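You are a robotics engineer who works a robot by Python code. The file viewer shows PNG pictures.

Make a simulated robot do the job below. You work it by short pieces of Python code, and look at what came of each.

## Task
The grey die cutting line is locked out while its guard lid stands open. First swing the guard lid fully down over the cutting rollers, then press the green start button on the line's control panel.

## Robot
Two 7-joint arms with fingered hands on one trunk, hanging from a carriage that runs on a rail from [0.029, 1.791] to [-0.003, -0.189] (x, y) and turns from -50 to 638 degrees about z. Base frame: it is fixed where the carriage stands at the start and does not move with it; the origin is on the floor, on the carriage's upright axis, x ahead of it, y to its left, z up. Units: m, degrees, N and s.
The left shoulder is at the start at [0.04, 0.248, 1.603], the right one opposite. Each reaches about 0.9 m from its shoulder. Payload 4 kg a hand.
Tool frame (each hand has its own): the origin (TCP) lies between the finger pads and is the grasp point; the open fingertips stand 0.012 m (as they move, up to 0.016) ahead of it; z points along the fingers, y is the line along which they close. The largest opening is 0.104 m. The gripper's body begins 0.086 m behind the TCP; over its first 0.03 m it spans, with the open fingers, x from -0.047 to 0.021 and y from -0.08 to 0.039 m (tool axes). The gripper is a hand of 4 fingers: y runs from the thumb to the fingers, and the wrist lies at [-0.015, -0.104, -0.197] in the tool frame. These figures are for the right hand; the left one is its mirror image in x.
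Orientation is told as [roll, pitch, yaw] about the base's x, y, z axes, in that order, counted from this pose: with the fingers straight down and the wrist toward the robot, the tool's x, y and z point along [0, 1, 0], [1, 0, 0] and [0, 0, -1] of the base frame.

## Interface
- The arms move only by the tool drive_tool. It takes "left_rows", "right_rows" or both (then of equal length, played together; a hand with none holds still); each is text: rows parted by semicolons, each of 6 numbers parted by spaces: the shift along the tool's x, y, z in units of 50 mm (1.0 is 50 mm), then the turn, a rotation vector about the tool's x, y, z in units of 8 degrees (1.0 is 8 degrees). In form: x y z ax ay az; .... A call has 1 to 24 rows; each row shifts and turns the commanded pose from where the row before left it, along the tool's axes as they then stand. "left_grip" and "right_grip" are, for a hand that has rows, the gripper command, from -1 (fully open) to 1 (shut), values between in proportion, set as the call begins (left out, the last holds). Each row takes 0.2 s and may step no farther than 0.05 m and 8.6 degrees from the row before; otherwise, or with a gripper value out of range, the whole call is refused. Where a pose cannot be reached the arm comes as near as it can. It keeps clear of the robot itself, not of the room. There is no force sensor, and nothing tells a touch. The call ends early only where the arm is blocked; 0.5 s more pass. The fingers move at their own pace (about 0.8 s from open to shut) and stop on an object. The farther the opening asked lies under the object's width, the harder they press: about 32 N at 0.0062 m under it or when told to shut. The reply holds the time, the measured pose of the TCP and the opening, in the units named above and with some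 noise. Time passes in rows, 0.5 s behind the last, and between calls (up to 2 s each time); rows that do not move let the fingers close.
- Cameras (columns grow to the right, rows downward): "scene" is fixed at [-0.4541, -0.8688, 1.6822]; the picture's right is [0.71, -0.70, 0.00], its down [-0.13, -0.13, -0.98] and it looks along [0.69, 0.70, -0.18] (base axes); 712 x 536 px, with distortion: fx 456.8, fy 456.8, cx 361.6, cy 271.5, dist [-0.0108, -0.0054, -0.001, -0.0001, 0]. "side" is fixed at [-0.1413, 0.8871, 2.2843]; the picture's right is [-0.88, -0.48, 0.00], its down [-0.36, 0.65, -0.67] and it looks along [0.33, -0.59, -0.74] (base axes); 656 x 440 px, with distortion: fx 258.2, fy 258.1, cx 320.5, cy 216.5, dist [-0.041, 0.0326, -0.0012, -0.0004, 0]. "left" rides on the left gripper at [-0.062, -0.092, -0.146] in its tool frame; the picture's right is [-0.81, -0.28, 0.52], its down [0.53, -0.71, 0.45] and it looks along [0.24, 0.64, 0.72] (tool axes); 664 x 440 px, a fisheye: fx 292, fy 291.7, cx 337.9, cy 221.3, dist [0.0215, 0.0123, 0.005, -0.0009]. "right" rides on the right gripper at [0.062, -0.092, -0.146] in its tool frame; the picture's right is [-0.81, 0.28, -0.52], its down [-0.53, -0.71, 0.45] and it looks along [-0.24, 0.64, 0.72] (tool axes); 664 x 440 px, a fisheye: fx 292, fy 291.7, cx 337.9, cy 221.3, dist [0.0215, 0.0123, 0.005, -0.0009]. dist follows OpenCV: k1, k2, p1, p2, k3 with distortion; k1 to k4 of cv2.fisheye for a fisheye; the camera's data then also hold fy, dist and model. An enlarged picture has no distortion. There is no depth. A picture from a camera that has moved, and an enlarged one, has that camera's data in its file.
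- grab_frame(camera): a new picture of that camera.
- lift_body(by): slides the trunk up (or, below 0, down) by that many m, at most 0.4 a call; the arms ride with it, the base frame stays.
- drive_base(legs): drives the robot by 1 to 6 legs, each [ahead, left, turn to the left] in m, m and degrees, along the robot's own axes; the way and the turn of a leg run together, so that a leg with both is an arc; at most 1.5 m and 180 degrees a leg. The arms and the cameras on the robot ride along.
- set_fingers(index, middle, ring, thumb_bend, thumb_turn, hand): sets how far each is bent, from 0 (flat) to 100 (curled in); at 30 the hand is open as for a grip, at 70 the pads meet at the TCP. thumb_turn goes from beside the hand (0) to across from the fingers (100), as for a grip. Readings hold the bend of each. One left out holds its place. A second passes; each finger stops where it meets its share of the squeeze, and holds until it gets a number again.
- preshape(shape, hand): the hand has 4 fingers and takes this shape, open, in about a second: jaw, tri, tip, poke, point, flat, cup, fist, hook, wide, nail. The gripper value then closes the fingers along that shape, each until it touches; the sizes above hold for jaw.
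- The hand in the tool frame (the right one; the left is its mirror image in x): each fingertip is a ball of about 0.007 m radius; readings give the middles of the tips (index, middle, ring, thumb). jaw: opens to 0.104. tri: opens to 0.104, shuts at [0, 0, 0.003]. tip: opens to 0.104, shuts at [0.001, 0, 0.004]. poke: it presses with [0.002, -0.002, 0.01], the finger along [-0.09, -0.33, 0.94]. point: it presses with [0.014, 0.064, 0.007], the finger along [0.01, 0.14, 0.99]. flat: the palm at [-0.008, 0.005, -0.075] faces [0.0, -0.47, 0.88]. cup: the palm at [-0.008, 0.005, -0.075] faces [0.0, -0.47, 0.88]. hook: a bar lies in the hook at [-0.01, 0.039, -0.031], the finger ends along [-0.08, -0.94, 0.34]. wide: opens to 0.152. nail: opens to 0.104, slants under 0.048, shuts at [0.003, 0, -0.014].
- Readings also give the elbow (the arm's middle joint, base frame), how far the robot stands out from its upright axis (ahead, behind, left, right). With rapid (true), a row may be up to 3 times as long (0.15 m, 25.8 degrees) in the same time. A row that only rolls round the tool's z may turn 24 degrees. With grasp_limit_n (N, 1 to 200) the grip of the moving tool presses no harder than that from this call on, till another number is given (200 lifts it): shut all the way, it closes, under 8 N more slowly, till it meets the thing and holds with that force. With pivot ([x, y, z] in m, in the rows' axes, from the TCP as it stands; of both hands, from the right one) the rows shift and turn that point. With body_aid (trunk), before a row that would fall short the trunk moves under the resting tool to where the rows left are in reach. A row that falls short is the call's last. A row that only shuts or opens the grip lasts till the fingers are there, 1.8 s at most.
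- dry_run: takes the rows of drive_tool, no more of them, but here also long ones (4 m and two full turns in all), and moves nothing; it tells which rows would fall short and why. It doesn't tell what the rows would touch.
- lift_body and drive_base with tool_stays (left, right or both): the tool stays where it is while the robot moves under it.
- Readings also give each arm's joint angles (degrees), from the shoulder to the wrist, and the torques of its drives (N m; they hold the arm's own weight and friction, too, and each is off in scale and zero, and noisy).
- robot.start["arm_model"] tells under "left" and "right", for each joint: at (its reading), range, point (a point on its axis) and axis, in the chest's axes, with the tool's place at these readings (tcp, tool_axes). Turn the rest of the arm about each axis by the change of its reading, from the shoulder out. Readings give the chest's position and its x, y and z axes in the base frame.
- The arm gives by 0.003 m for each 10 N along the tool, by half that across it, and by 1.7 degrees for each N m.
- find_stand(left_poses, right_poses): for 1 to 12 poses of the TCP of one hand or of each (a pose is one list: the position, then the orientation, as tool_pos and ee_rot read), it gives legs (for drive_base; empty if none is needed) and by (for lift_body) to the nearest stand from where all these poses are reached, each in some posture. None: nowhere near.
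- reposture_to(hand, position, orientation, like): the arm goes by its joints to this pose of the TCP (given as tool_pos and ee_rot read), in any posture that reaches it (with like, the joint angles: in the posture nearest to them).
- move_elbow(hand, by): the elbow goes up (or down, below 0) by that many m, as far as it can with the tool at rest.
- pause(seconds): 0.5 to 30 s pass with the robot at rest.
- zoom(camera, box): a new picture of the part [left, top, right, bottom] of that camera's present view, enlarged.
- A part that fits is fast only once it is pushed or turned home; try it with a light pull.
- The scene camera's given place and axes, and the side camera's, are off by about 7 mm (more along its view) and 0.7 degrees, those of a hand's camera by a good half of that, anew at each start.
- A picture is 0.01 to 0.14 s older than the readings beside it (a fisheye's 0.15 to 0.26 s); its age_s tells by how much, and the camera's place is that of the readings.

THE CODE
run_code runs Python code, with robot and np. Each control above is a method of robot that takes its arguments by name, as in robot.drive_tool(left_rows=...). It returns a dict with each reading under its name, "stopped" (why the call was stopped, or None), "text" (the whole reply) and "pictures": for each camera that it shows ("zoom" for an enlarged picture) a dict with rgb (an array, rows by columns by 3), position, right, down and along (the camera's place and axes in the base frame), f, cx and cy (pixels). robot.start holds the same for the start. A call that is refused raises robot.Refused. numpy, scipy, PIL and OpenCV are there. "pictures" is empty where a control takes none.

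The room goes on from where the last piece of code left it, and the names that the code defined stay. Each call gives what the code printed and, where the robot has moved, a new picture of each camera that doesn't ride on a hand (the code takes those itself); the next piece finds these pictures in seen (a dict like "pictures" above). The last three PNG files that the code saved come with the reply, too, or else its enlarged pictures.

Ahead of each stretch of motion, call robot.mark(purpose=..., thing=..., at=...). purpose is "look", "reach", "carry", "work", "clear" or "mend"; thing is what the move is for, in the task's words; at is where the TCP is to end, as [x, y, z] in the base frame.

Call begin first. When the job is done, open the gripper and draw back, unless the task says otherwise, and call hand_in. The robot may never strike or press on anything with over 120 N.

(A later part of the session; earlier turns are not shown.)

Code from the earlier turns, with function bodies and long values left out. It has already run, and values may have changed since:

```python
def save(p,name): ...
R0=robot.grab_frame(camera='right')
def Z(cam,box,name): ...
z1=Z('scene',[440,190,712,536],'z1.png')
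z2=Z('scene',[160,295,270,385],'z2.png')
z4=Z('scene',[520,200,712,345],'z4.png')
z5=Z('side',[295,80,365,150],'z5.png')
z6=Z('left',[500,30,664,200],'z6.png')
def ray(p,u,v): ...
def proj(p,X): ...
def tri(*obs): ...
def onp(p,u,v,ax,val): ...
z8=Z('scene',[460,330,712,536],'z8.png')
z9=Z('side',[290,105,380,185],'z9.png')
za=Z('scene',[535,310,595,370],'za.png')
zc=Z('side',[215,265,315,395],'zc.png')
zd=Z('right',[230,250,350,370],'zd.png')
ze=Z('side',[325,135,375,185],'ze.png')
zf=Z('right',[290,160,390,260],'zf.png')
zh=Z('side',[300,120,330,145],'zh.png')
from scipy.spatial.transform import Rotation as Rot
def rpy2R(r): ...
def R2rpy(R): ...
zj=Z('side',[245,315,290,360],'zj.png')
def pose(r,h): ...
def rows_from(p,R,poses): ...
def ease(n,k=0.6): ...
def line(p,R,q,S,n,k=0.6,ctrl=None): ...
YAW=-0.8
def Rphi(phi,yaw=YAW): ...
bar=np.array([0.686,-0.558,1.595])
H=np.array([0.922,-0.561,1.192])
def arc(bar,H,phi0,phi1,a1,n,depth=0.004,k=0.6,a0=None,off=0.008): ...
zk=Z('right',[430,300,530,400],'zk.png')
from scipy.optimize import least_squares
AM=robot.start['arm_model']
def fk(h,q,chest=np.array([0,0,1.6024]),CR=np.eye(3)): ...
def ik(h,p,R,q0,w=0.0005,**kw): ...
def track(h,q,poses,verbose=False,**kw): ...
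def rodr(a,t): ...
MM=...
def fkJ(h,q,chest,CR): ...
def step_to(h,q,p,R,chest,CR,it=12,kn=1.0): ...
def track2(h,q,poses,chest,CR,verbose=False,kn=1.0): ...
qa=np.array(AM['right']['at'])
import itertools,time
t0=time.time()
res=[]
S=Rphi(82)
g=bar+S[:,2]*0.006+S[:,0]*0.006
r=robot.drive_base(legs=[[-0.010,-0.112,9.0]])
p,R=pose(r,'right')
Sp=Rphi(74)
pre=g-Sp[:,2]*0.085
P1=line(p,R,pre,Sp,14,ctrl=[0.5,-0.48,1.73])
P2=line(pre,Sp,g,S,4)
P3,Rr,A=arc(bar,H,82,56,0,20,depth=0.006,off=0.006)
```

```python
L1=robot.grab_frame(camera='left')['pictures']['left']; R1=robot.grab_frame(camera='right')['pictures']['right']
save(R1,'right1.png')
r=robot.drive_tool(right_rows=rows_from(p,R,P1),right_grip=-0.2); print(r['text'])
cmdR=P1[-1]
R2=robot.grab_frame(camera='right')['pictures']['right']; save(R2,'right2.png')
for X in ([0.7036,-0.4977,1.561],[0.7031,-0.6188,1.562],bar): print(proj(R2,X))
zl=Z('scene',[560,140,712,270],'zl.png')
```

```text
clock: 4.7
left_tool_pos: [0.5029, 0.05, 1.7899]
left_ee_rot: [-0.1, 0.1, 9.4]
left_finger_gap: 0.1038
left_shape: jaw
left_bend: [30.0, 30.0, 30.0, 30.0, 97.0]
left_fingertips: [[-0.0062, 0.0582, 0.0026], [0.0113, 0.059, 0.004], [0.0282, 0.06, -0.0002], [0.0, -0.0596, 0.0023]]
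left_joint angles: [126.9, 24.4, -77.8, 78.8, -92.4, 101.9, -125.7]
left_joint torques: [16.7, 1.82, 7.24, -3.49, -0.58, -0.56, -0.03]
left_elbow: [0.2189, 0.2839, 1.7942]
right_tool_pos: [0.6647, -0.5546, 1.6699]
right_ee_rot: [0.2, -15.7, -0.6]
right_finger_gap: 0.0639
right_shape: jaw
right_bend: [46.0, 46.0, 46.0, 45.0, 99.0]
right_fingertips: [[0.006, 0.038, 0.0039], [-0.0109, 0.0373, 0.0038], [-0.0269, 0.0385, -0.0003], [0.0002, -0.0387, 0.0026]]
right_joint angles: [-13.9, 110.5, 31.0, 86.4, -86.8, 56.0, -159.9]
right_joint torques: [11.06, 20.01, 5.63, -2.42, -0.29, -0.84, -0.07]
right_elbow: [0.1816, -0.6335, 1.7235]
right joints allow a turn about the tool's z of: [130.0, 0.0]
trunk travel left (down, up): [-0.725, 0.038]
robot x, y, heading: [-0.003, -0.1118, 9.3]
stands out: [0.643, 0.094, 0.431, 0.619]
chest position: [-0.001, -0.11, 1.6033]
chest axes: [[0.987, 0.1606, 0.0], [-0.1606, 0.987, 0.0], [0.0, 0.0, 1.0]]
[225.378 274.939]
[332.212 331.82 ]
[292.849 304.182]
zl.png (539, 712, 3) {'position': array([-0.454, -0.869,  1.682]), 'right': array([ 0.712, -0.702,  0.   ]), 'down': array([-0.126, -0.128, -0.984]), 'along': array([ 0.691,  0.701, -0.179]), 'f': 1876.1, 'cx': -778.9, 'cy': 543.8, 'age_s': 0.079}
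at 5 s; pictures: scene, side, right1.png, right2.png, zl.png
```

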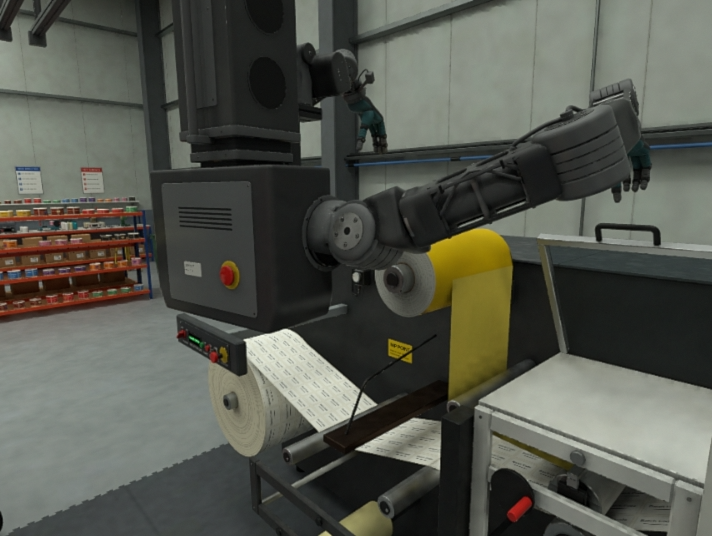

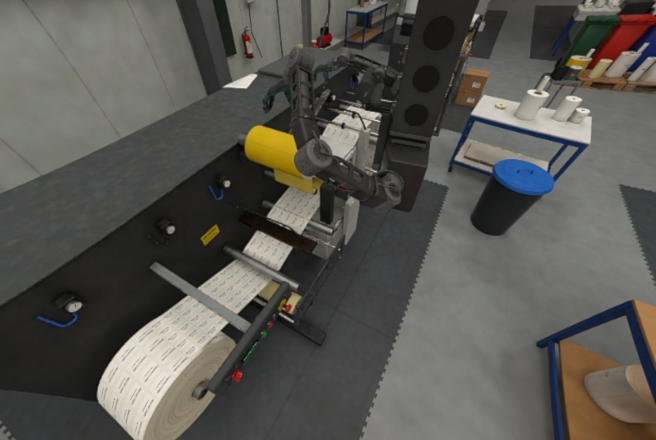

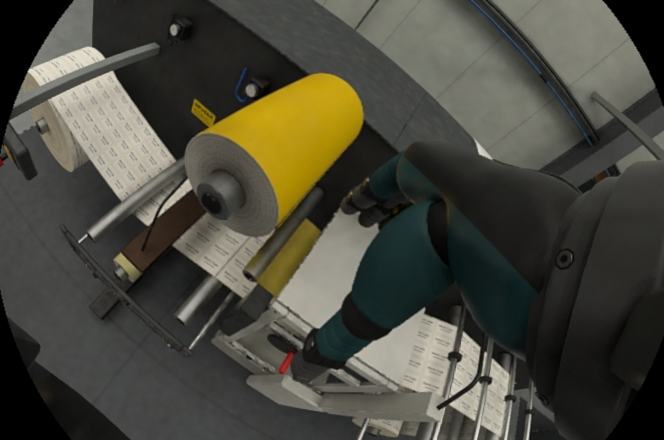

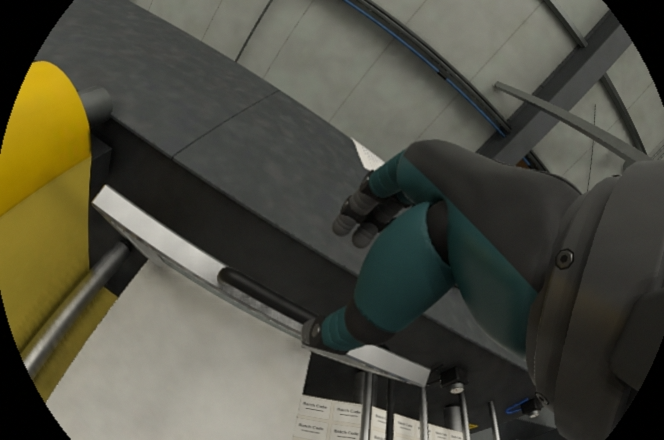

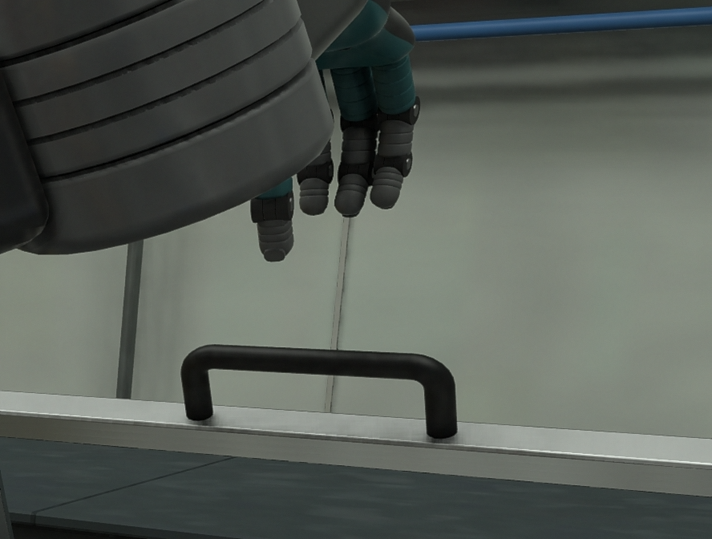

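```python
pm,Rm=pose(r,'right')
for tp in r['right_fingertips']: print(proj(zl,pm+Rm@np.array(tp)))
zm=Z('right',[195,235,345,365],'zm.png')
zn=Z('right',[80,170,200,300],'zn.png')
zo=Z('right',[285,325,445,420],'zo.png')
```

```text
[318.566 212.839]
[352.879 213.254]
[387.481 205.341]
[281.295 251.679]
zm.png (664, 664, 3) {'position': array([ 0.536, -0.491,  1.786]), 'right': array([ 0.114, -0.811,  0.574]), 'down': array([-0.569, -0.527, -0.631]), 'along': array([ 0.814, -0.255, -0.522]), 'f': 1102.5, 'cx': 634.8, 'cy': -13.7, 'age_s': 0.16}
zn.png (664, 664, 3) {'position': array([ 0.536, -0.491,  1.786]), 'right': array([ 0.114, -0.811,  0.574]), 'down': array([-0.569, -0.527, -0.631]), 'along': array([ 0.814, -0.255, -0.522]), 'f': 957.0, 'cx': 1149.9, 'cy': 268.6, 'age_s': 0.16}
zo.png (664, 664, 3) {'position': array([ 0.536, -0.491,  1.786]), 'right': array([ 0.114, -0.811,  0.574]), 'down': array([-0.569, -0.527, -0.631]), 'along': array([ 0.814, -0.255, -0.522]), 'f': 998.1, 'cx': 213.9, 'cy': -271.3, 'age_s': 0.16}
at 5 s; pictures: zm.png, zn.png, zo.png
```

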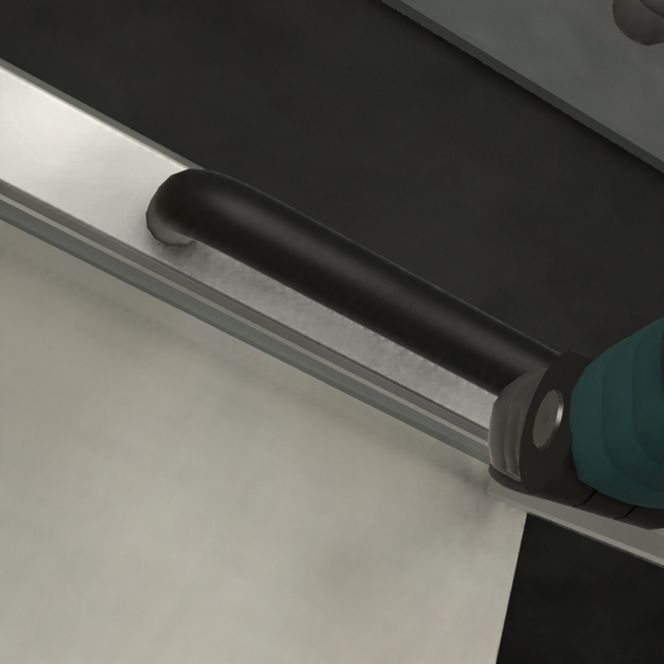

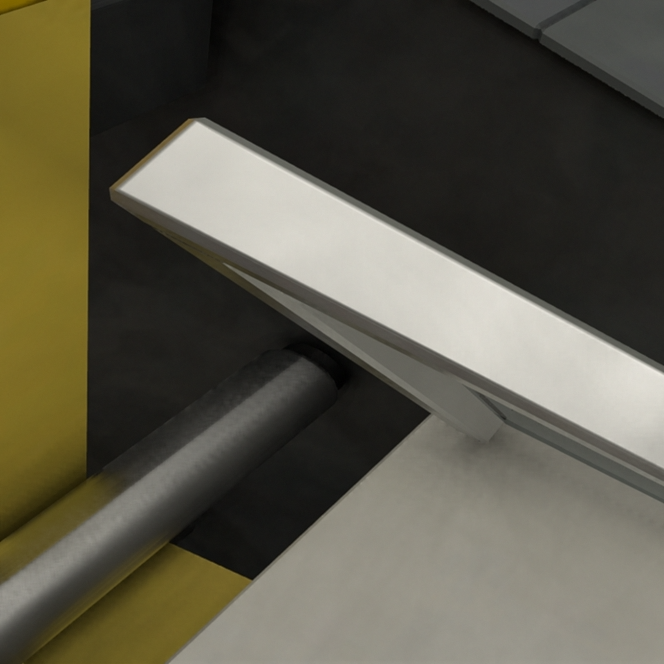

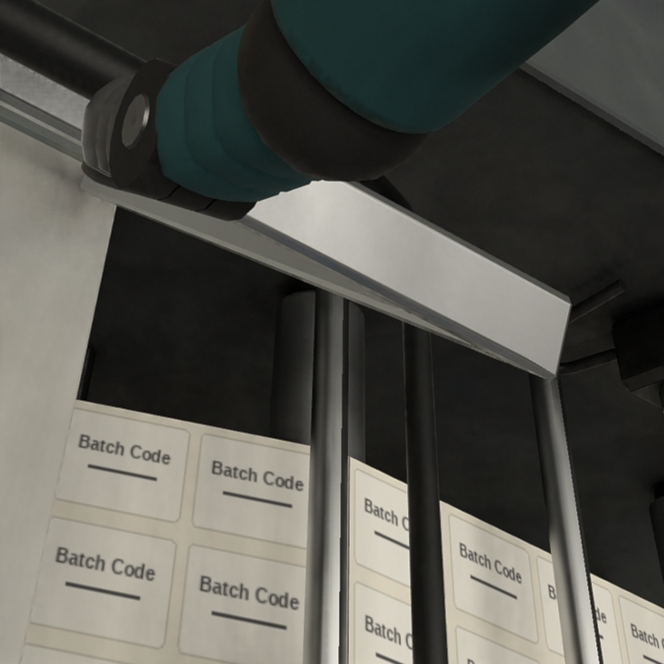

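```python
def adj(p,d):
    q=dict(p); B=np.array([p['right'],p['down'],p['along']]).T
    B2=B@Rot.from_rotvec(d[3:]).as_matrix(); q['position']=np.array(p['position'])+B@d[:3]
    q['right'],q['down'],q['along']=B2.T; return q
OBS={ # name: [(cam,pic,u,v,sigma_px)]
'foot+':[('scene',z4,290,150,2),('side',z5,198,155,3),('left',z6,505,399,3),('right',zm,174,219,4)],
'foot-':[('scene',z4,506,165,2),('side',z5,257,109,3)],
'cb+':[('scene',z4,75,126,2),('side',z5,107,209,3),('left',z6,338,491,3),('right',zn,196,119,4)],
'cf+':[('scene',z4,62,144,2),('side',z5,125,225,3),('left',z6,351,503,3),('right',zn,113,190,4)],
'cb-':[('side',z5,315,55,3),('right',zo,571,300,3)],
'cf-':[('side',z5,331,69,3),('right',zo,555,377,3)],
'lidfoot_in':[('scene',za,372,388,3),('right',zn,487,442,3)],
'lidfoot_out':[('scene',za,316,377,3),('right',zf,370,215,5),('right',zn,463,431,5)],
'lidfoot-in':[('side',zh,190,209,6),('right',zm,491,497,5)],
'tfront+':[('scene',z8,76,181,2),('right',zd,381,211,4)],
'screw':[('scene',z8,79,223,2),('right',zd,374,274,3)],
'knob':[('scene',z8,326,328,3),('side',ze,289,255,4)],
'postb':[('scene',z8,705,241,3),('side',z9,464,143,3),('right',zk,110,302,4)],
'postf':[('scene',z8,683,281,3),('side',z9,505,152,3),('right',zk,112,420,6)],
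'green':[('scene',z2,273,301,3),('side',zj,301,191,4)],
'red':[('scene',z2,309,319,3),('side',zj,362,100,4)],
'ps1':[('scene',z2,431,303,2),('side',zc,396,101,2)],
'ps2':[('scene',z2,150,162,2),('side',zc,196,392,2)],
'hub':[('scene',z1,186,137,2),('side',z9,240,332,3),('right',R0['pictures']['right'],232,213,1.5),('right',R1,210,201,1.5)],
}
FIX=[('scene',zl,u,v,3,pm+Rm@np.array(tp)) for (u,v),tp in zip([(313,201),(349,202),(386,195),(275,247)],r['right_fingertips'])]
cams=['scene','side','left','right']
def BA():
    names=list(OBS); X0=np.array([tri(*[(o[1],o[2],o[3]) for o in OBS[n]])[0] for n in names])
    sg={'scene':(0.006,0.6),'side':(0.006,0.6),'left':(0.003,0.35),'right':(0.003,0.35)}
    def f(x,show=False):
        D={c:x[6*i:6*i+6] for i,c in enumerate(cams)}; X=x[24:].reshape(-1,3); out=[]
        for c in cams: out+=list(D[c][:3]/sg[c][0])+list(D[c][3:]/np.radians(sg[c][1]))
        for n,Xi in zip(names,X):
            es=[(proj(adj(pc,D[c]),Xi)-[u,v]) for c,pc,u,v,s in OBS[n]]
            for e,o in zip(es,OBS[n]): out+=list(e/o[4])
            if show: print(n,Xi.round(4).tolist(),[e.round(0).tolist() for e in es])
        for c,pc,u,v,s,Xi in FIX:
            e=proj(adj(pc,D[c]),Xi)-[u,v]; out+=list(e/s)
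            if show: print('fix',e)
        return np.array(out)
    s=least_squares(f,np.r_[np.zeros(24),X0.ravel()],loss='soft_l1',x_scale=0.01); f(s.x,True)
    D={c:s.x[6*i:6*i+6] for i,c in enumerate(cams)}
    for c in cams: print(c,D[c][:3]*1000,np.degrees(D[c][3:]))
    return D,dict(zip(names,s.x[24:].reshape(-1,3)))
D,PT=BA()
# bar: two lines of sight planes
def plane(p,a,b):
    o,d1=ray(p,*a);_,d2=ray(p,*b);n=np.cross(d1,d2);n/=np.linalg.norm(n);return n,n@o
n1,c1=plane(adj(zl,D['scene']),(240,359),(400,366)); n2,c2=plane(adj(zm,D['right']),(260,233),(490,357))
for y in (-0.52,-0.558,-0.60): print(np.linalg.solve(np.array([n1,n2,[0,1,0]]),[c1,c2,y]).round(4).tolist())
print('top back of lid foot',onp(adj(za,D['scene']),392,357,1,PT['lidfoot_in'][1]),onp(adj(zn,D['right']),507,420,1,PT['lidfoot_in'][1]))
```

```text
foot+ [0.7016, -0.5003, 1.5567] [[0.0, 1.0], [-0.0, 0.0], [1.0, -0.0], [-1.0, -1.0]]
foot- [0.7, -0.6209, 1.5574] [[0.0, -0.0], [-0.0, 1.0]]
cb+ [0.7139, -0.3518, 1.5619] [[-1.0, 0.0], [1.0, -1.0], [-1.0, -1.0], [1.0, 0.0]]
cf+ [0.695, -0.3514, 1.551] [[-1.0, -1.0], [0.0, -1.0], [-0.0, 2.0], [1.0, 1.0]]
cb- [0.7152, -0.7816, 1.555] [[-0.0, -0.0], [0.0, 0.0]]
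cf- [0.6938, -0.7802, 1.5443] [[-0.0, -0.0], [0.0, 0.0]]
lidfoot_in [0.9025, -0.3738, 1.1882] [[-0.0, -0.0], [0.0, 0.0]]
lidfoot_out [0.9038, -0.3549, 1.1866] [[0.0, 0.0], [3.0, 1.0], [-6.0, -4.0]]
lidfoot-in [0.9004, -0.7627, 1.1816] [[1.0, 1.0], [0.0, -1.0]]
tfront+ [0.4839, -0.3278, 1.1675] [[-0.0, 0.0], [1.0, -0.0]]
screw [0.462, -0.3457, 1.1393] [[0.0, -0.0], [-0.0, 0.0]]
knob [0.4514, -0.5736, 1.1385] [[-0.0, 0.0], [-0.0, -0.0]]
postb [0.4536, -0.7945, 1.2973] [[-1.0, 1.0], [-2.0, -1.0], [1.0, 1.0]]
postf [0.3883, -0.7929, 1.2976] [[1.0, -1.0], [2.0, 2.0], [-1.0, -1.0]]
green [0.2516, 0.6839, 1.1185] [[1.0, -1.0], [1.0, 1.0]]
red [0.2519, 0.6382, 1.1181] [[0.0, -0.0], [0.0, 0.0]]
ps1 [0.2616, 0.5034, 1.1592] [[0.0, -0.0], [1.0, 1.0]]
ps2 [0.2681, 0.8946, 1.1591] [[-1.0, 0.0], [-1.0, -1.0]]
hub [0.4144, -0.0987, 1.4518] [[2.0, -1.0], [-4.0, -1.0], [-1.0, 1.0], [-1.0, 0.0]]
fix [1.252 1.945]
fix [-0.36   1.116]
fix [-2.738 -0.066]
fix [ 2.222 -4.761]
scene [ 1.267 -1.149  2.938] [-0.082  0.064  0.445]
side [-1.364 -1.018 -0.682] [-0.178  0.023  0.317]
left [ 0.142  0.42  -0.697] [0.041 0.145 0.064]
right [0.173 1.136 1.855] [-0.128  0.322  0.058]
[0.6824, -0.52, 1.5915]
[0.6815, -0.558, 1.5918]
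[0.6805, -0.6, 1.5922]
top back of lid foot [ 0.919 -0.374  1.195] [ 0.92  -0.374  1.19 ]
at 5 s; pictures: none, as the robot has not moved
```

```python
bar=np.array([0.6818,-0.5605,1.5918]); H=np.array([0.911,-0.5637,1.187])
S=Rphi(82); g=bar+S[:,2]*0.006+S[:,0]*0.008
robot.mark(purpose='reach',thing='guard lid handle',at=[float(x) for x in g])
P2=line(*cmdR,g,S,5)
r=robot.drive_tool(right_rows=rows_from(*cmdR,P2)); cmdR=P2[-1]
print(r['stopped'],r['right_tool_pos'],g,r['right_ee_rot'],r['right_joint torques'])
if r['stopped'] is None:
    r=robot.drive_tool(right_rows='0 0 0 0 0 0',right_grip=1,grasp_limit_n=22); print(r['text'])
R3=robot.grab_frame(camera='right')['pictures']['right']; save(R3,'right3.png')
zl2=Z('scene',[580,185,690,265],'zl2.png'); zm2=Z('right',[250,200,410,340],'zm2.png')
```

```text
None [0.6834, -0.5532, 1.5846] [ 0.683 -0.553  1.586] [-0.2, -8.1, -1.0] [13.1, 17.21, 5.4, -2.61, -0.22, -0.74, -0.03]
clock: 8.6
left_tool_pos: [0.5029, 0.0501, 1.7898]
left_ee_rot: [-0.1, 0.1, 9.4]
left_finger_gap: 0.1038
left_shape: jaw
left_bend: [30.0, 30.0, 30.0, 30.0, 97.0]
left_fingertips: [[-0.0062, 0.0582, 0.0026], [0.0113, 0.059, 0.004], [0.0282, 0.06, -0.0002], [0.0, -0.0596, 0.0023]]
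left_joint angles: [127.0, 24.3, -77.8, 78.7, -92.4, 101.9, -125.8]
left_joint torques: [16.9, 1.42, 7.22, -3.79, -0.6, -0.54, -0.07]
left_elbow: [0.2175, 0.286, 1.7924]
right_tool_pos: [0.6834, -0.5526, 1.5818]
right_ee_rot: [-0.2, -8.1, -1.0]
right_finger_gap: 0.0
right_shape: jaw
right_bend: [69.0, 70.0, 68.0, 69.0, 100.0]
right_fingertips: [[0.006, 0.0065, 0.0049], [-0.0113, 0.0066, 0.0021], [-0.0284, 0.0101, 0.0007], [0.0005, -0.0078, 0.0026]]
right_joint angles: [-24.5, 113.3, 29.5, 83.6, -83.3, 52.1, -160.3]
right_joint torques: [14.26, 18.88, 6.68, -3.15, -0.09, -0.87, -0.04]
right_elbow: [0.2066, -0.6235, 1.7201]
right joints allow a turn about the tool's z of: [120.0, 0.0]
trunk travel left (down, up): [-0.725, 0.038]
robot x, y, heading: [-0.003, -0.1119, 9.3]
stands out: [0.646, 0.094, 0.431, 0.617]
chest position: [-0.0017, -0.1108, 1.6036]
chest axes: [[0.987, 0.1607, 0.0], [-0.1607, 0.987, 0.0001], [0.0, -0.0001, 1.0]]
zl2.png (539, 712, 3) {'position': array([-0.454, -0.869,  1.682]), 'right': array([ 0.712, -0.702,  0.   ]), 'down': array([-0.126, -0.128, -0.984]), 'along': array([ 0.691,  0.701, -0.179]), 'f': 2906.7, 'cx': -1393.8, 'cy': 565.7, 'age_s': 0.061}
zm2.png (664, 664, 3) {'position': array([ 0.572, -0.488,  1.714]), 'right': array([ 0.186, -0.812,  0.553]), 'down': array([-0.652, -0.523, -0.548]), 'along': array([ 0.735, -0.258, -0.627]), 'f': 1120.0, 'cx': 366.2, 'cy': 126.2, 'age_s': 0.175}
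at 9 s; pictures: scene, side, right3.png, zl2.png, zm2.png
```

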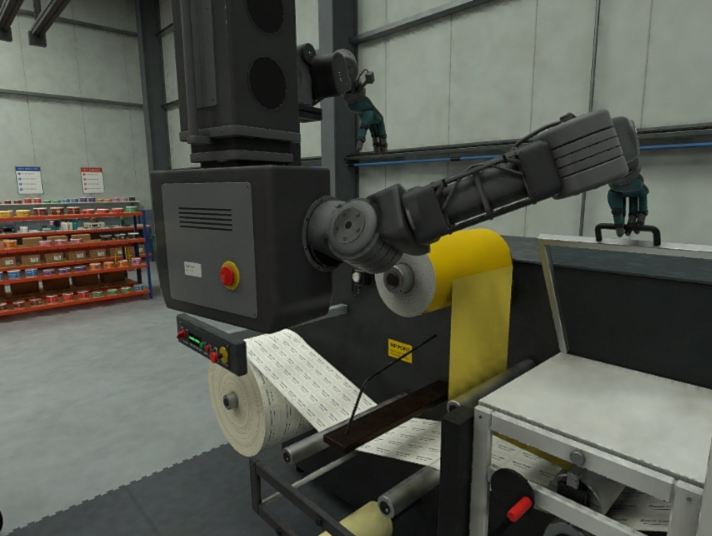

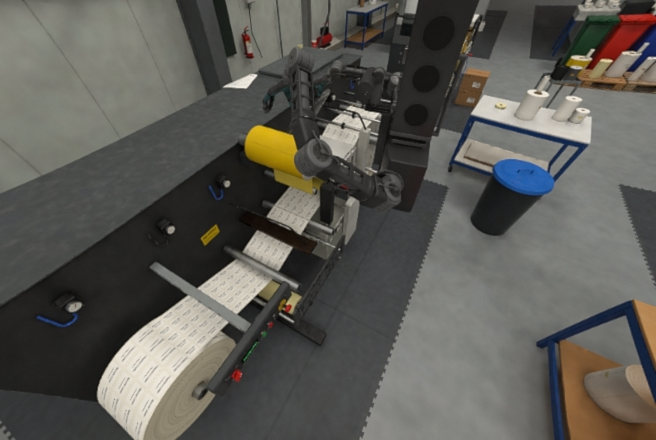

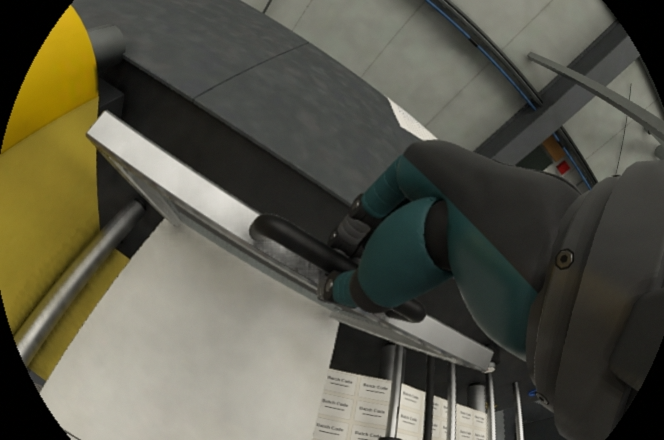

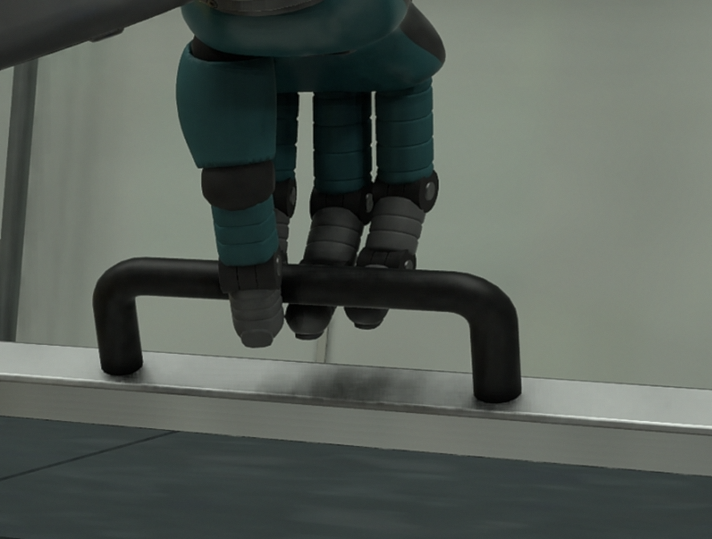

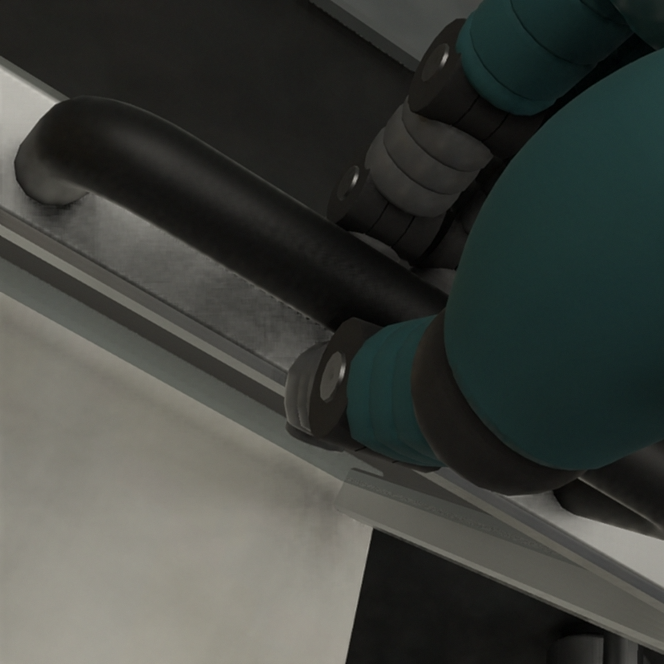

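```python
best=None
for ph1 in (42,46,50,56):
    P3,Rr,A=arc(bar,H,82,ph1,-1.5,22,depth=0.009,off=0.008)
    t=robot.dry_run(right_rows=rows_from(*cmdR,P3))['text']; print(ph1,t.split('\n')[0])
    if best is None and t.startswith('every'): best=ph1
print(best,Rr,A)
ph_mid=best+3
P3,Rr,A=arc(bar,H,82,ph_mid,7,20,depth=0.009,off=0.008,k=0.7)
robot.mark(purpose='work',thing='guard lid',at=[float(x) for x in arc(bar,H,82,best,0,2,depth=0.009)[0][-1][0]])
r=robot.drive_tool(right_rows=rows_from(*cmdR,P3)); cmdR=P3[-1]; print(r['text']); print(cmdR[0],R2rpy(cmdR[1]))
R4=robot.grab_frame(camera='right')['pictures']['right']; save(R4,'right4.png')
zp=Z('scene',[460,320,712,510],'zp.png'); zq=Z('scene',[520,385,650,480],'zq.png')
```

```text
42 every row is in reach
46 every row is in reach
50 every row is in reach
56 every row is in reach
42 0.46519449695778137 60.47882667598675
clock: 13.1
left_tool_pos: [0.5042, 0.0501, 1.7897]
left_ee_rot: [-0.1, 0.0, 9.4]
left_finger_gap: 0.1038
left_shape: jaw
left_bend: [30.0, 30.0, 30.0, 30.0, 97.0]
left_fingertips: [[-0.0062, 0.0582, 0.0026], [0.0113, 0.059, 0.004], [0.0282, 0.06, -0.0002], [0.0, -0.0596, 0.0023]]
left_joint angles: [126.9, 24.4, -77.8, 78.8, -92.4, 101.9, -125.7]
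left_joint torques: [16.82, 1.67, 7.23, -3.63, -0.6, -0.54, -0.04]
left_elbow: [0.2191, 0.2838, 1.7963]
right_tool_pos: [0.4613, -0.5495, 1.2397]
right_ee_rot: [0.5, -45.4, -1.2]
right_finger_gap: 0.0
right_shape: jaw
right_bend: [69.0, 71.0, 70.0, 70.0, 100.0]
right_fingertips: [[0.0064, 0.0061, 0.0054], [-0.0097, 0.0026, 0.003], [-0.0272, 0.0093, 0.0002], [-0.0008, -0.0063, 0.0024]]
right_joint angles: [-48.9, 25.8, 28.5, 117.4, -148.8, -3.5, -172.5]
right_joint torques: [-6.94, 6.02, 3.68, 4.45, -0.19, -0.45, -0.2]
right_elbow: [-0.0935, -0.5333, 1.3954]
right joints allow a turn about the tool's z of: [30.0, -30.0]
trunk travel left (down, up): [-0.725, 0.038]
robot x, y, heading: [-0.003, -0.1119, 9.4]
stands out: [0.601, 0.222, 0.431, 0.548]
chest position: [-0.0015, -0.1113, 1.6034]
chest axes: [[0.987, 0.1608, 0.0014], [-0.1608, 0.987, 0.0001], [-0.0013, -0.0003, 1.0]]
[ 0.456 -0.549  1.237] [ -0.  -45.   -0.8]
zp.png (539, 712, 3) {'position': array([-0.454, -0.869,  1.682]), 'right': array([ 0.712, -0.702,  0.   ]), 'down': array([-0.126, -0.128, -0.984]), 'along': array([ 0.691,  0.701, -0.179]), 'f': 1264.0, 'cx': -272.7, 'cy': -133.4, 'age_s': 0.045}
zq.png (539, 712, 3) {'position': array([-0.454, -0.869,  1.682]), 'right': array([ 0.712, -0.702,  0.   ]), 'down': array([-0.126, -0.128, -0.984]), 'along': array([ 0.691,  0.701, -0.179]), 'f': 2455.6, 'cx': -854.0, 'cy': -603.5, 'age_s': 0.045}
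at 13 s; pictures: scene, side, right4.png, zp.png, zq.png
```

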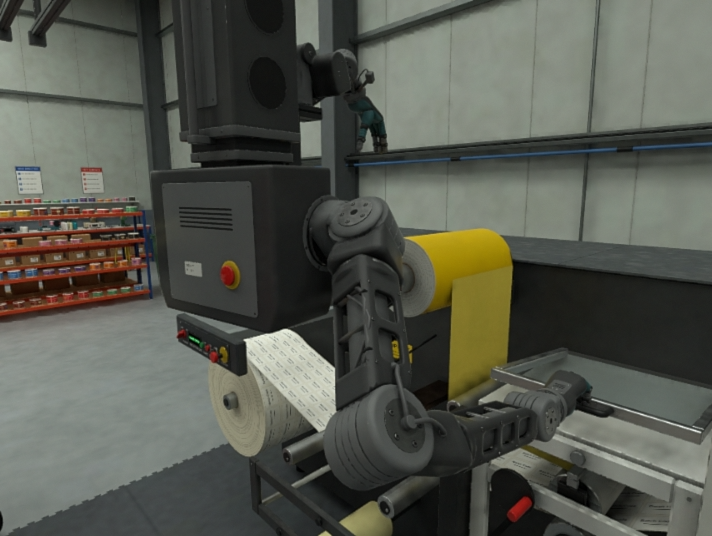

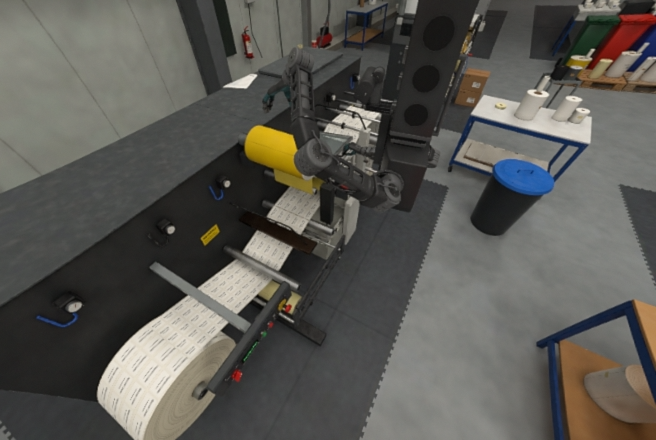

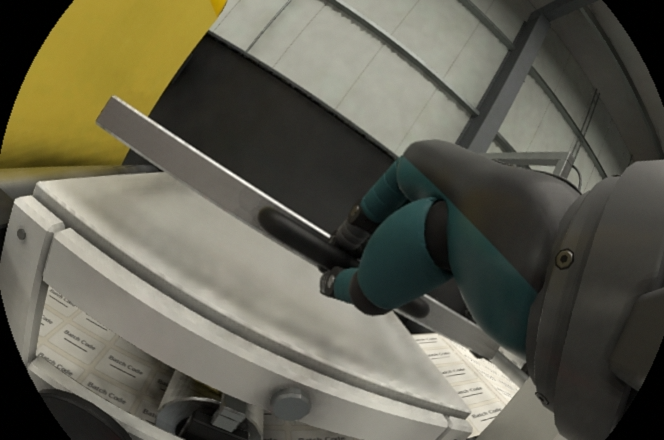

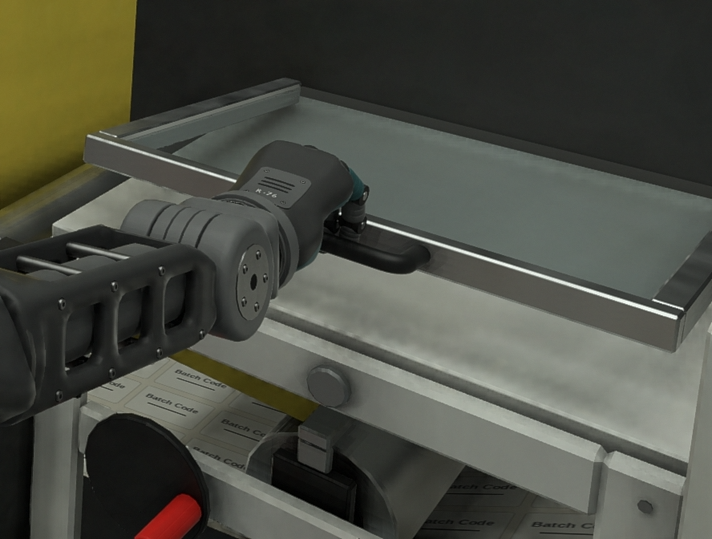

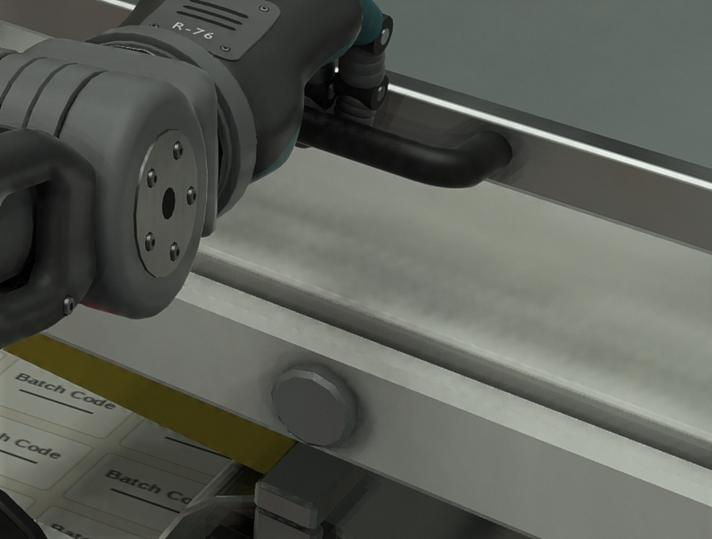

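```python
zr=Z('right',[20,80,160,215],'zr.png'); zs=Z('scene',[485,335,580,400],'zs.png'); zt=Z('right',[245,330,480,440],'zt.png')
```

```text
zr.png (664, 664, 3) {'position': array([ 0.293, -0.484,  1.277]), 'right': array([-0.189, -0.81 ,  0.555]), 'down': array([-0.186, -0.526, -0.83 ]), 'along': array([ 0.964, -0.26 , -0.051]), 'f': 313.2, 'cx': 671.5, 'cy': 671.5, 'age_s': 0.16}
zs.png (539, 712, 3) {'position': array([-0.454, -0.869,  1.682]), 'right': array([ 0.712, -0.702,  0.   ]), 'down': array([-0.126, -0.128, -0.984]), 'along': array([ 0.691,  0.701, -0.179]), 'f': 3396.2, 'cx': -919.0, 'cy': -447.3, 'age_s': 0.045}
zt.png (664, 664, 3) {'position': array([ 0.293, -0.484,  1.277]), 'right': array([-0.189, -0.81 ,  0.555]), 'down': array([-0.186, -0.526, -0.83 ]), 'along': array([ 0.964, -0.26 , -0.051]), 'f': 633.2, 'cx': 253.9, 'cy': -107.6, 'age_s': 0.16}
at 13 s; pictures: zr.png, zs.png, zt.png
```

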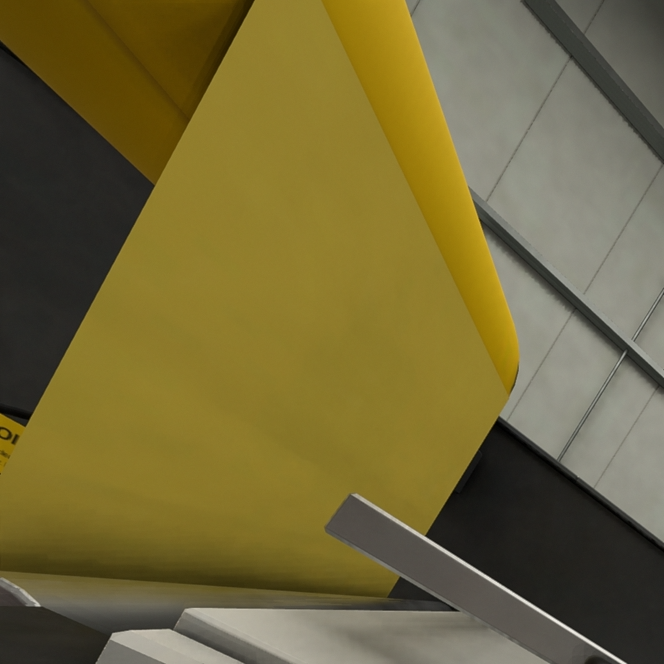

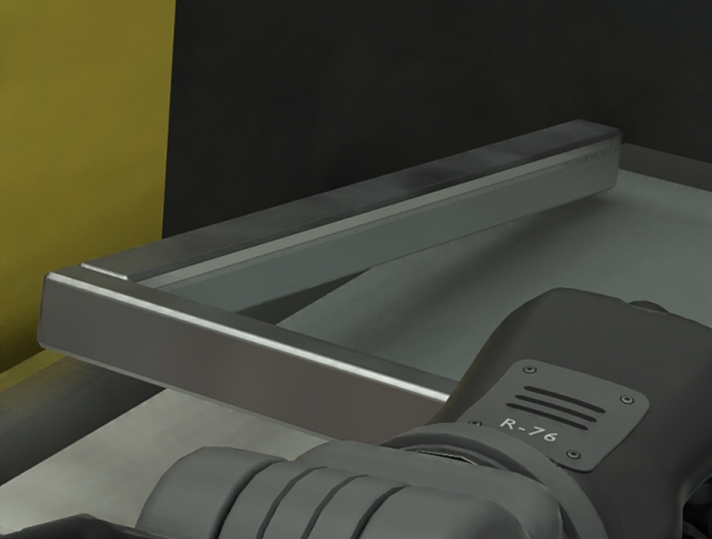

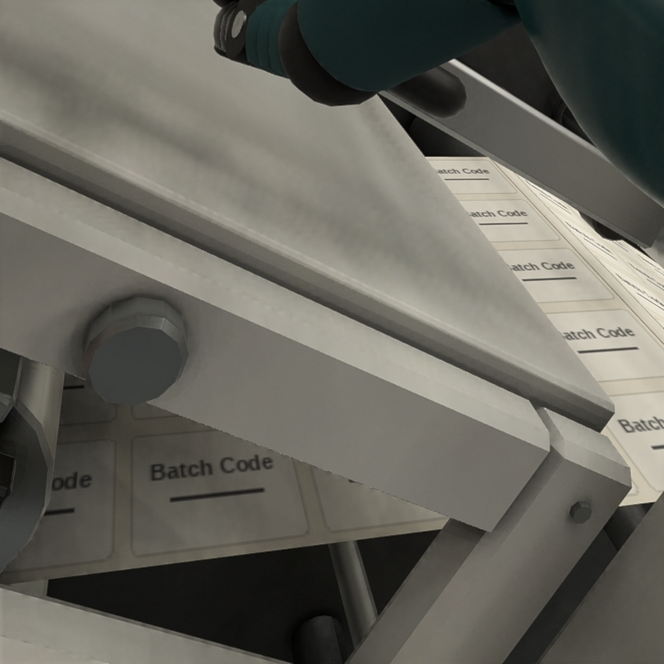

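```python
OBS['cb+2']=[('scene',zs,46,273,3),('right',zr,352,493,1.5)]
OBS['cf+2']=[('scene',zs,38,346,3),('right',zr,324,530,1.5)]
OBS['tfront+'].append(('right',zr,186,608,1.5))
OBS['screw'].append(('right',R4,21,234,1.5))
OBS['knob']=[('scene',z8,326,329,3),('side',ze,290,255,4),('right',zt,133,367,4),('scene',zq,309,408,4)]
OBS['tfront-']=[('side',ze,368,92,3),('right',zt,613,405,4)]
OBS['screw-']=[('scene',z8,622,441,2),('right',zt,580,512,3)]
OBS['foot-2']=[('scene',zq,493,155,5),('right',zt,444,90,5)]
D,PT=BA()
yy=PT['cb+2'][1]; sA=adj(zs,D['scene'])
rt=onp(sA,622,131,1,yy-0.021); rb=onp(sA,617,185,1,yy-0.021); print('rear top/bottom',rt,rb)
def hinge(a,b):
    a=np.array(a)[:,[0,2]];b=np.array(b)[:,[0,2]];ca,cb=a.mean(0),b.mean(0)
    A_=a-ca;B_=b-cb;th=np.arctan2((A_[:,0]*B_[:,1]-A_[:,1]*B_[:,0]).sum(),(A_*B_).sum())
    M=np.array([[np.cos(th),-np.sin(th)],[np.sin(th),np.cos(th)]]);return np.degrees(th),np.linalg.solve(np.eye(2)-M,cb-M@ca),(A_@M.T-B_)
print(hinge([PT['cb+'],PT['cf+'],PT['lidfoot_in']],[PT['cb+2'],PT['cf+2'],rb]))
print('angle now',np.degrees(np.arctan2(PT['cf+2'][2]-rb[2],rb[0]-PT['cf+2'][0])))
```

```text
foot+ [0.7014, -0.5003, 1.5565] [[0.0, 1.0], [-0.0, 0.0], [1.0, -0.0], [-0.0, -1.0]]
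foot- [0.6998, -0.621, 1.5573] [[0.0, -0.0], [-0.0, 1.0]]
cb+ [0.7136, -0.3519, 1.5618] [[-1.0, 0.0], [1.0, -1.0], [-1.0, -1.0], [0.0, 0.0]]
cf+ [0.6947, -0.3515, 1.5508] [[-1.0, -0.0], [0.0, -1.0], [-0.0, 2.0], [1.0, 1.0]]
cb- [0.7155, -0.782, 1.5545] [[-1.0, -0.0], [0.0, 0.0]]
cf- [0.6941, -0.7806, 1.5438] [[-0.0, -0.0], [0.0, 0.0]]
lidfoot_in [0.9015, -0.3741, 1.1883] [[0.0, 0.0], [-0.0, -0.0]]
lidfoot_out [0.9028, -0.355, 1.1867] [[0.0, 1.0], [4.0, 1.0], [-7.0, -4.0]]
lidfoot-in [0.9003, -0.7633, 1.1807] [[1.0, 1.0], [0.0, -1.0]]
tfront+ [0.4825, -0.3278, 1.169] [[-1.0, -1.0], [1.0, -0.0], [-0.0, 0.0]]
screw [0.461, -0.3457, 1.1395] [[-0.0, -0.0], [-0.0, 0.0], [0.0, 0.0]]
knob [0.4484, -0.5754, 1.1375] [[1.0, 2.0], [2.0, 0.0], [0.0, -2.0], [-1.0, 0.0]]
postb [0.4534, -0.7947, 1.2971] [[-1.0, 1.0], [-2.0, -2.0], [1.0, 1.0]]
postf [0.388, -0.7932, 1.2975] [[1.0, -1.0], [2.0, 2.0], [-2.0, -1.0]]
green [0.2507, 0.6841, 1.1184] [[1.0, -1.0], [1.0, 1.0]]
red [0.251, 0.6383, 1.1181] [[0.0, -0.0], [0.0, 0.0]]
ps1 [0.2608, 0.5034, 1.1592] [[0.0, -0.0], [1.0, 1.0]]
ps2 [0.2671, 0.8948, 1.1591] [[-1.0, 0.0], [-1.0, -1.0]]
hub [0.4138, -0.0988, 1.4517] [[2.0, -1.0], [-4.0, -1.0], [-1.0, 1.0], [-1.0, 0.0]]
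cb+2 [0.498, -0.3479, 1.2532] [[-0.0, 0.0], [0.0, 0.0]]
cf+2 [0.4919, -0.3498, 1.2307] [[1.0, -0.0], [-0.0, 0.0]]
tfront- [0.4725, -0.7776, 1.173] [[-1.0, 0.0], [1.0, 0.0]]
screw- [0.4546, -0.7674, 1.14] [[0.0, -1.0], [-1.0, 1.0]]
foot-2 [0.4698, -0.6238, 1.2481] [[-0.0, 5.0], [1.0, -4.0]]
fix [1.227 1.824]
fix [-0.407  0.99 ]
fix [-2.807 -0.192]
fix [ 2.166 -4.885]
scene [ 1.324 -1.131  2.198] [-0.086  0.044  0.452]
side [-1.186 -1.366 -1.152] [-0.203  0.04   0.281]
left [ 0.221  0.489 -0.703] [0.033 0.15  0.075]
right [-0.22   0.885  2.029] [-0.192  0.32  -0.013]
rear top/bottom [ 0.924 -0.369  1.195] [ 0.923 -0.369  1.172]
(np.float64(52.49308247756236), array([0.922, 1.192]), array([[ 0.004, -0.001],
       [ 0.007, -0.   ],
       [-0.011,  0.002]]))
angle now 7.773771811825411
at 13 s; pictures: none, as the robot has not moved
```

```python
tgt=np.array([0.4565,-0.549,1.170]); St=Rphi(45)
P4=line(*cmdR,tgt,St,6,k=0.8,ctrl=[0.4565,-0.549,1.20])
t=robot.dry_run(right_rows=rows_from(*cmdR,P4))['text']; print(t)
if t.startswith('every'):
    r=robot.drive_tool(right_rows=rows_from(*cmdR,P4)); cmdR=P4[-1]
    print({k:v for k,v in r.items() if k.startswith('right') or k=='stopped'})
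    R5=robot.grab_frame(camera='right')['pictures']['right']; save(R5,'right5.png')
    zp2=Z('scene',[460,320,712,510],'zp2.png'); zq2=Z('scene',[160,295,270,385],'zq2.png')
```

```text
every row is in reach
right fingertips at the last pose, as now bent (base frame): [[0.464, -0.545, 1.171], [0.461, -0.56, 1.17], [0.462, -0.578, 1.177], [0.454, -0.55, 1.165]]
{'stopped': None, 'right_tool_pos': [0.461, -0.5496, 1.1775], 'right_ee_rot': [0.2, -45.4, -1.2], 'right_finger_gap': 0.0, 'right_shape': 'jaw', 'right_bend': [69.0, 72.0, 71.0, 70.0, 100.0], 'right_fingertips': [[0.0061, 0.0049, 0.0054], [-0.011, 0.0028, 0.0017], [-0.0273, 0.0066, -0.0007], [0.0014, -0.0053, 0.001]], 'right_joint angles': [-44.7, 26.2, 21.8, 106.9, -150.8, -11.6, -173.6], 'right_joint torques': [-4.86, 5.75, 2.5, 1.01, -0.2, 0.73, -0.33], 'right_elbow': [-0.0792, -0.5295, 1.3789], "right joints allow a turn about the tool's z of": [40.0, -30.0]}
zp2.png (539, 712, 3) {'position': array([-0.454, -0.869,  1.682]), 'right': array([ 0.712, -0.702,  0.   ]), 'down': array([-0.126, -0.128, -0.984]), 'along': array([ 0.691,  0.701, -0.179]), 'f': 1264.0, 'cx': -272.7, 'cy': -133.4, 'age_s': 0.085}
zq2.png (539, 712, 3) {'position': array([-0.454, -0.869,  1.682]), 'right': array([ 0.712, -0.702,  0.   ]), 'down': array([-0.126, -0.128, -0.984]), 'along': array([ 0.691,  0.701, -0.179]), 'f': 2722.1, 'cx': 1231.9, 'cy': -140.5, 'age_s': 0.085}
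at 15 s; pictures: scene, side, right5.png, zp2.png, zq2.png
```

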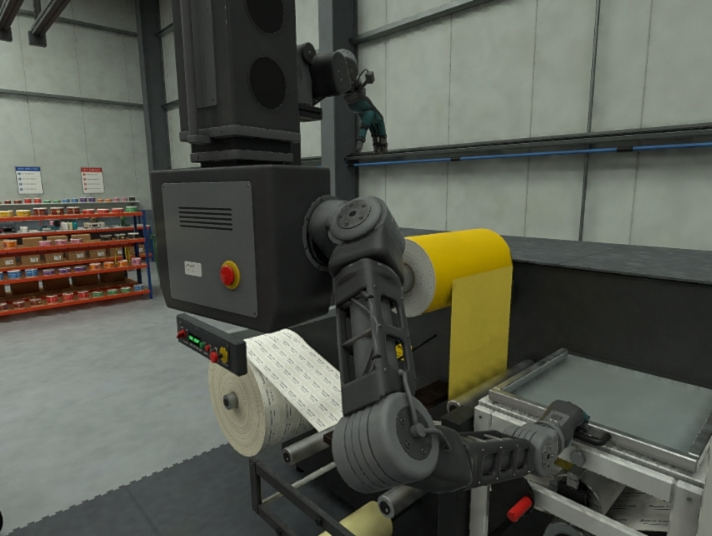

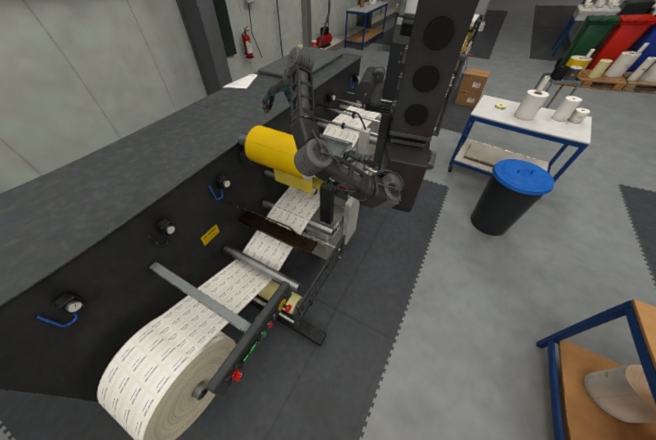

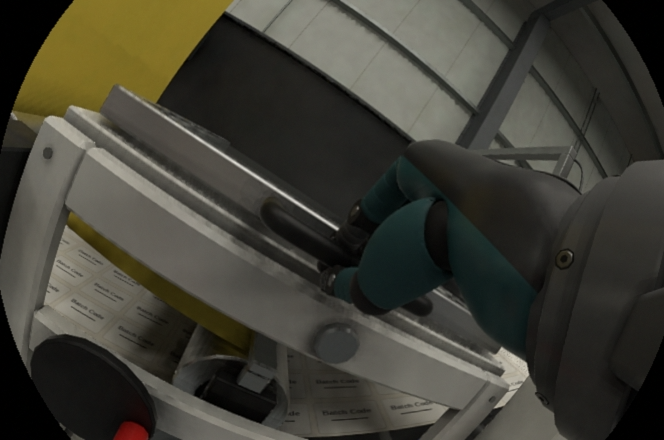

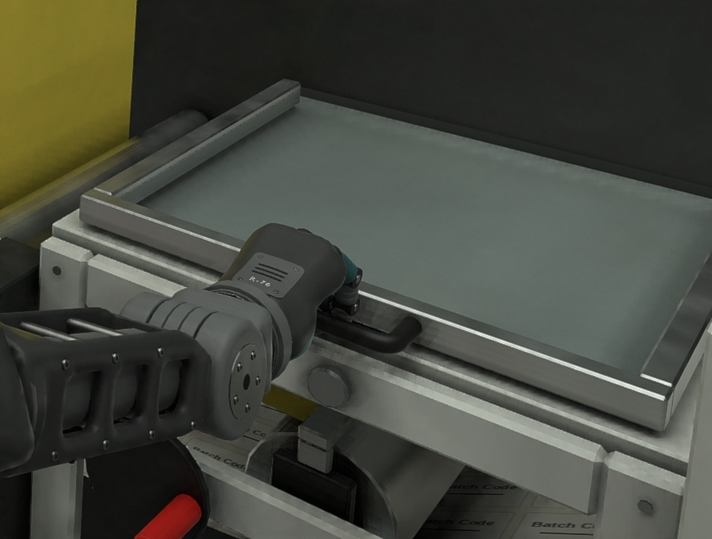

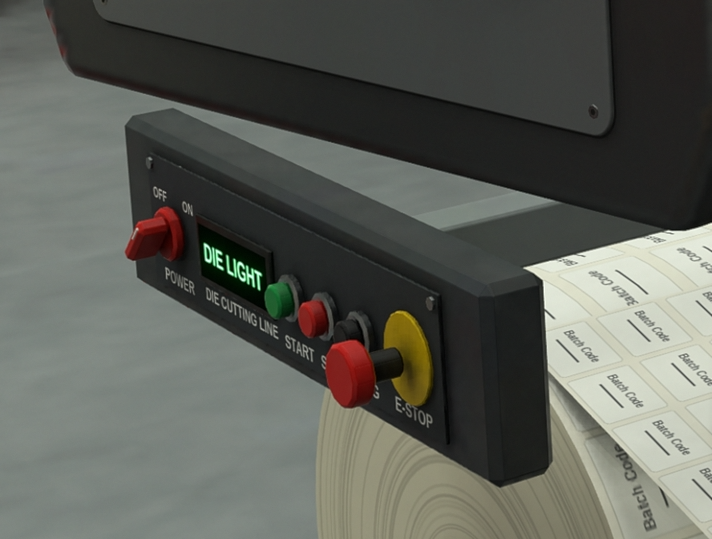

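```python
btn=np.array([0.251,0.684,1.1184])
def press_pose(h,shape,pitch,yaw,roll,back):
    tip,fd={'point':([0.014,0.064,0.007],[0.01,0.14,0.99]),'poke':([0.002,-0.002,0.01],[-0.09,-0.33,0.94])}[shape]
    tip=np.array(tip);fd=np.array(fd)/np.linalg.norm(fd)
    if h=='left': tip=tip*[-1,1,1];fd=fd*[-1,1,1]
    Rb=Rphi(0,0); al=Rot.align_vectors([[1,0,0]],[Rb@fd])[0].as_matrix()
    S=Rot.from_euler('xyz',[roll,pitch,yaw+YAW],degrees=True).as_matrix()@al@Rb
    return btn-np.array([back,0,0])-S@tip,S
res=[];t0=time.time()
qR=np.array(r['right_joint angles']);qL=np.array(r['left_joint angles'])
for h,stands in (('left',((-0.11,9),(0.1,9),(0.3,9),(0.3,-15),(0.5,9))),('right',((0.6,9),(0.8,9),(0.95,9),(0.6,35),(0.8,30)))):
  for cy,hd in stands:
    CR=Rot.from_euler('z',hd,degrees=True).as_matrix(); ch=np.array([0.0162*cy,cy,1.6024])
    q=qL if h=='left' else qR
    p_,R_,_=fk(h,q,ch,CR)
    for shape,pitch,roll in itertools.product(('point',),(15,35),(-90,-45,0,45,90)):
        a=press_pose(h,shape,pitch,0,roll,0.06); b=press_pose(h,shape,pitch,0,roll,-0.005)
        Q,w_,e_=track2(h,q,line(p_,R_,*a,10,k=0)+[b],ch,CR,kn=2)
        rg_=MM[h]['rg']; wl=np.minimum(Q[-2:]-rg_[:,0],rg_[:,1]-Q[-2:]).min()
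        res.append((round(wl,1),round(w_,1),round(e_,3),h,cy,hd,shape,pitch,roll,Q[-1].round(0),fk(h,Q[-1],ch,CR)[2][3]))
res=[x for x in res if x[2]<0.01]; res.sort(key=lambda r:-r[0])
for x in res[:30]: print(*x)
print(time.time()-t0)
```

```text
14.3 2.8 0.0 right 0.8 30 point 15 90 [ -43.   -4.  -38.   90. -102.  -97. -154.] [-0.023  0.539  1.35 ]
11.8 4.3 0.0 right 0.8 9 point 15 90 [ -40.   -1.  -44.   89. -108.  -84. -160.] [-0.101  0.559  1.339]
9.5 2.6 0.0 right 0.95 9 point 15 90 [ -49.   18.  -35.  103. -100.  -80. -154.] [-0.111  0.595  1.377]
6.6 3.5 0.0 right 0.95 9 point 15 45 [ -50.    4.  -14.   83. -138.  -76. -165.] [-0.131  0.662  1.371]
0.0 0.0 0.007 right 0.8 9 point 15 45 [ -43.  -11.  -21.   72. -147.  -81. -172.] [-0.114  0.605  1.353]
8.76116156578064
at 15 s; pictures: none, as the robot has not moved
```

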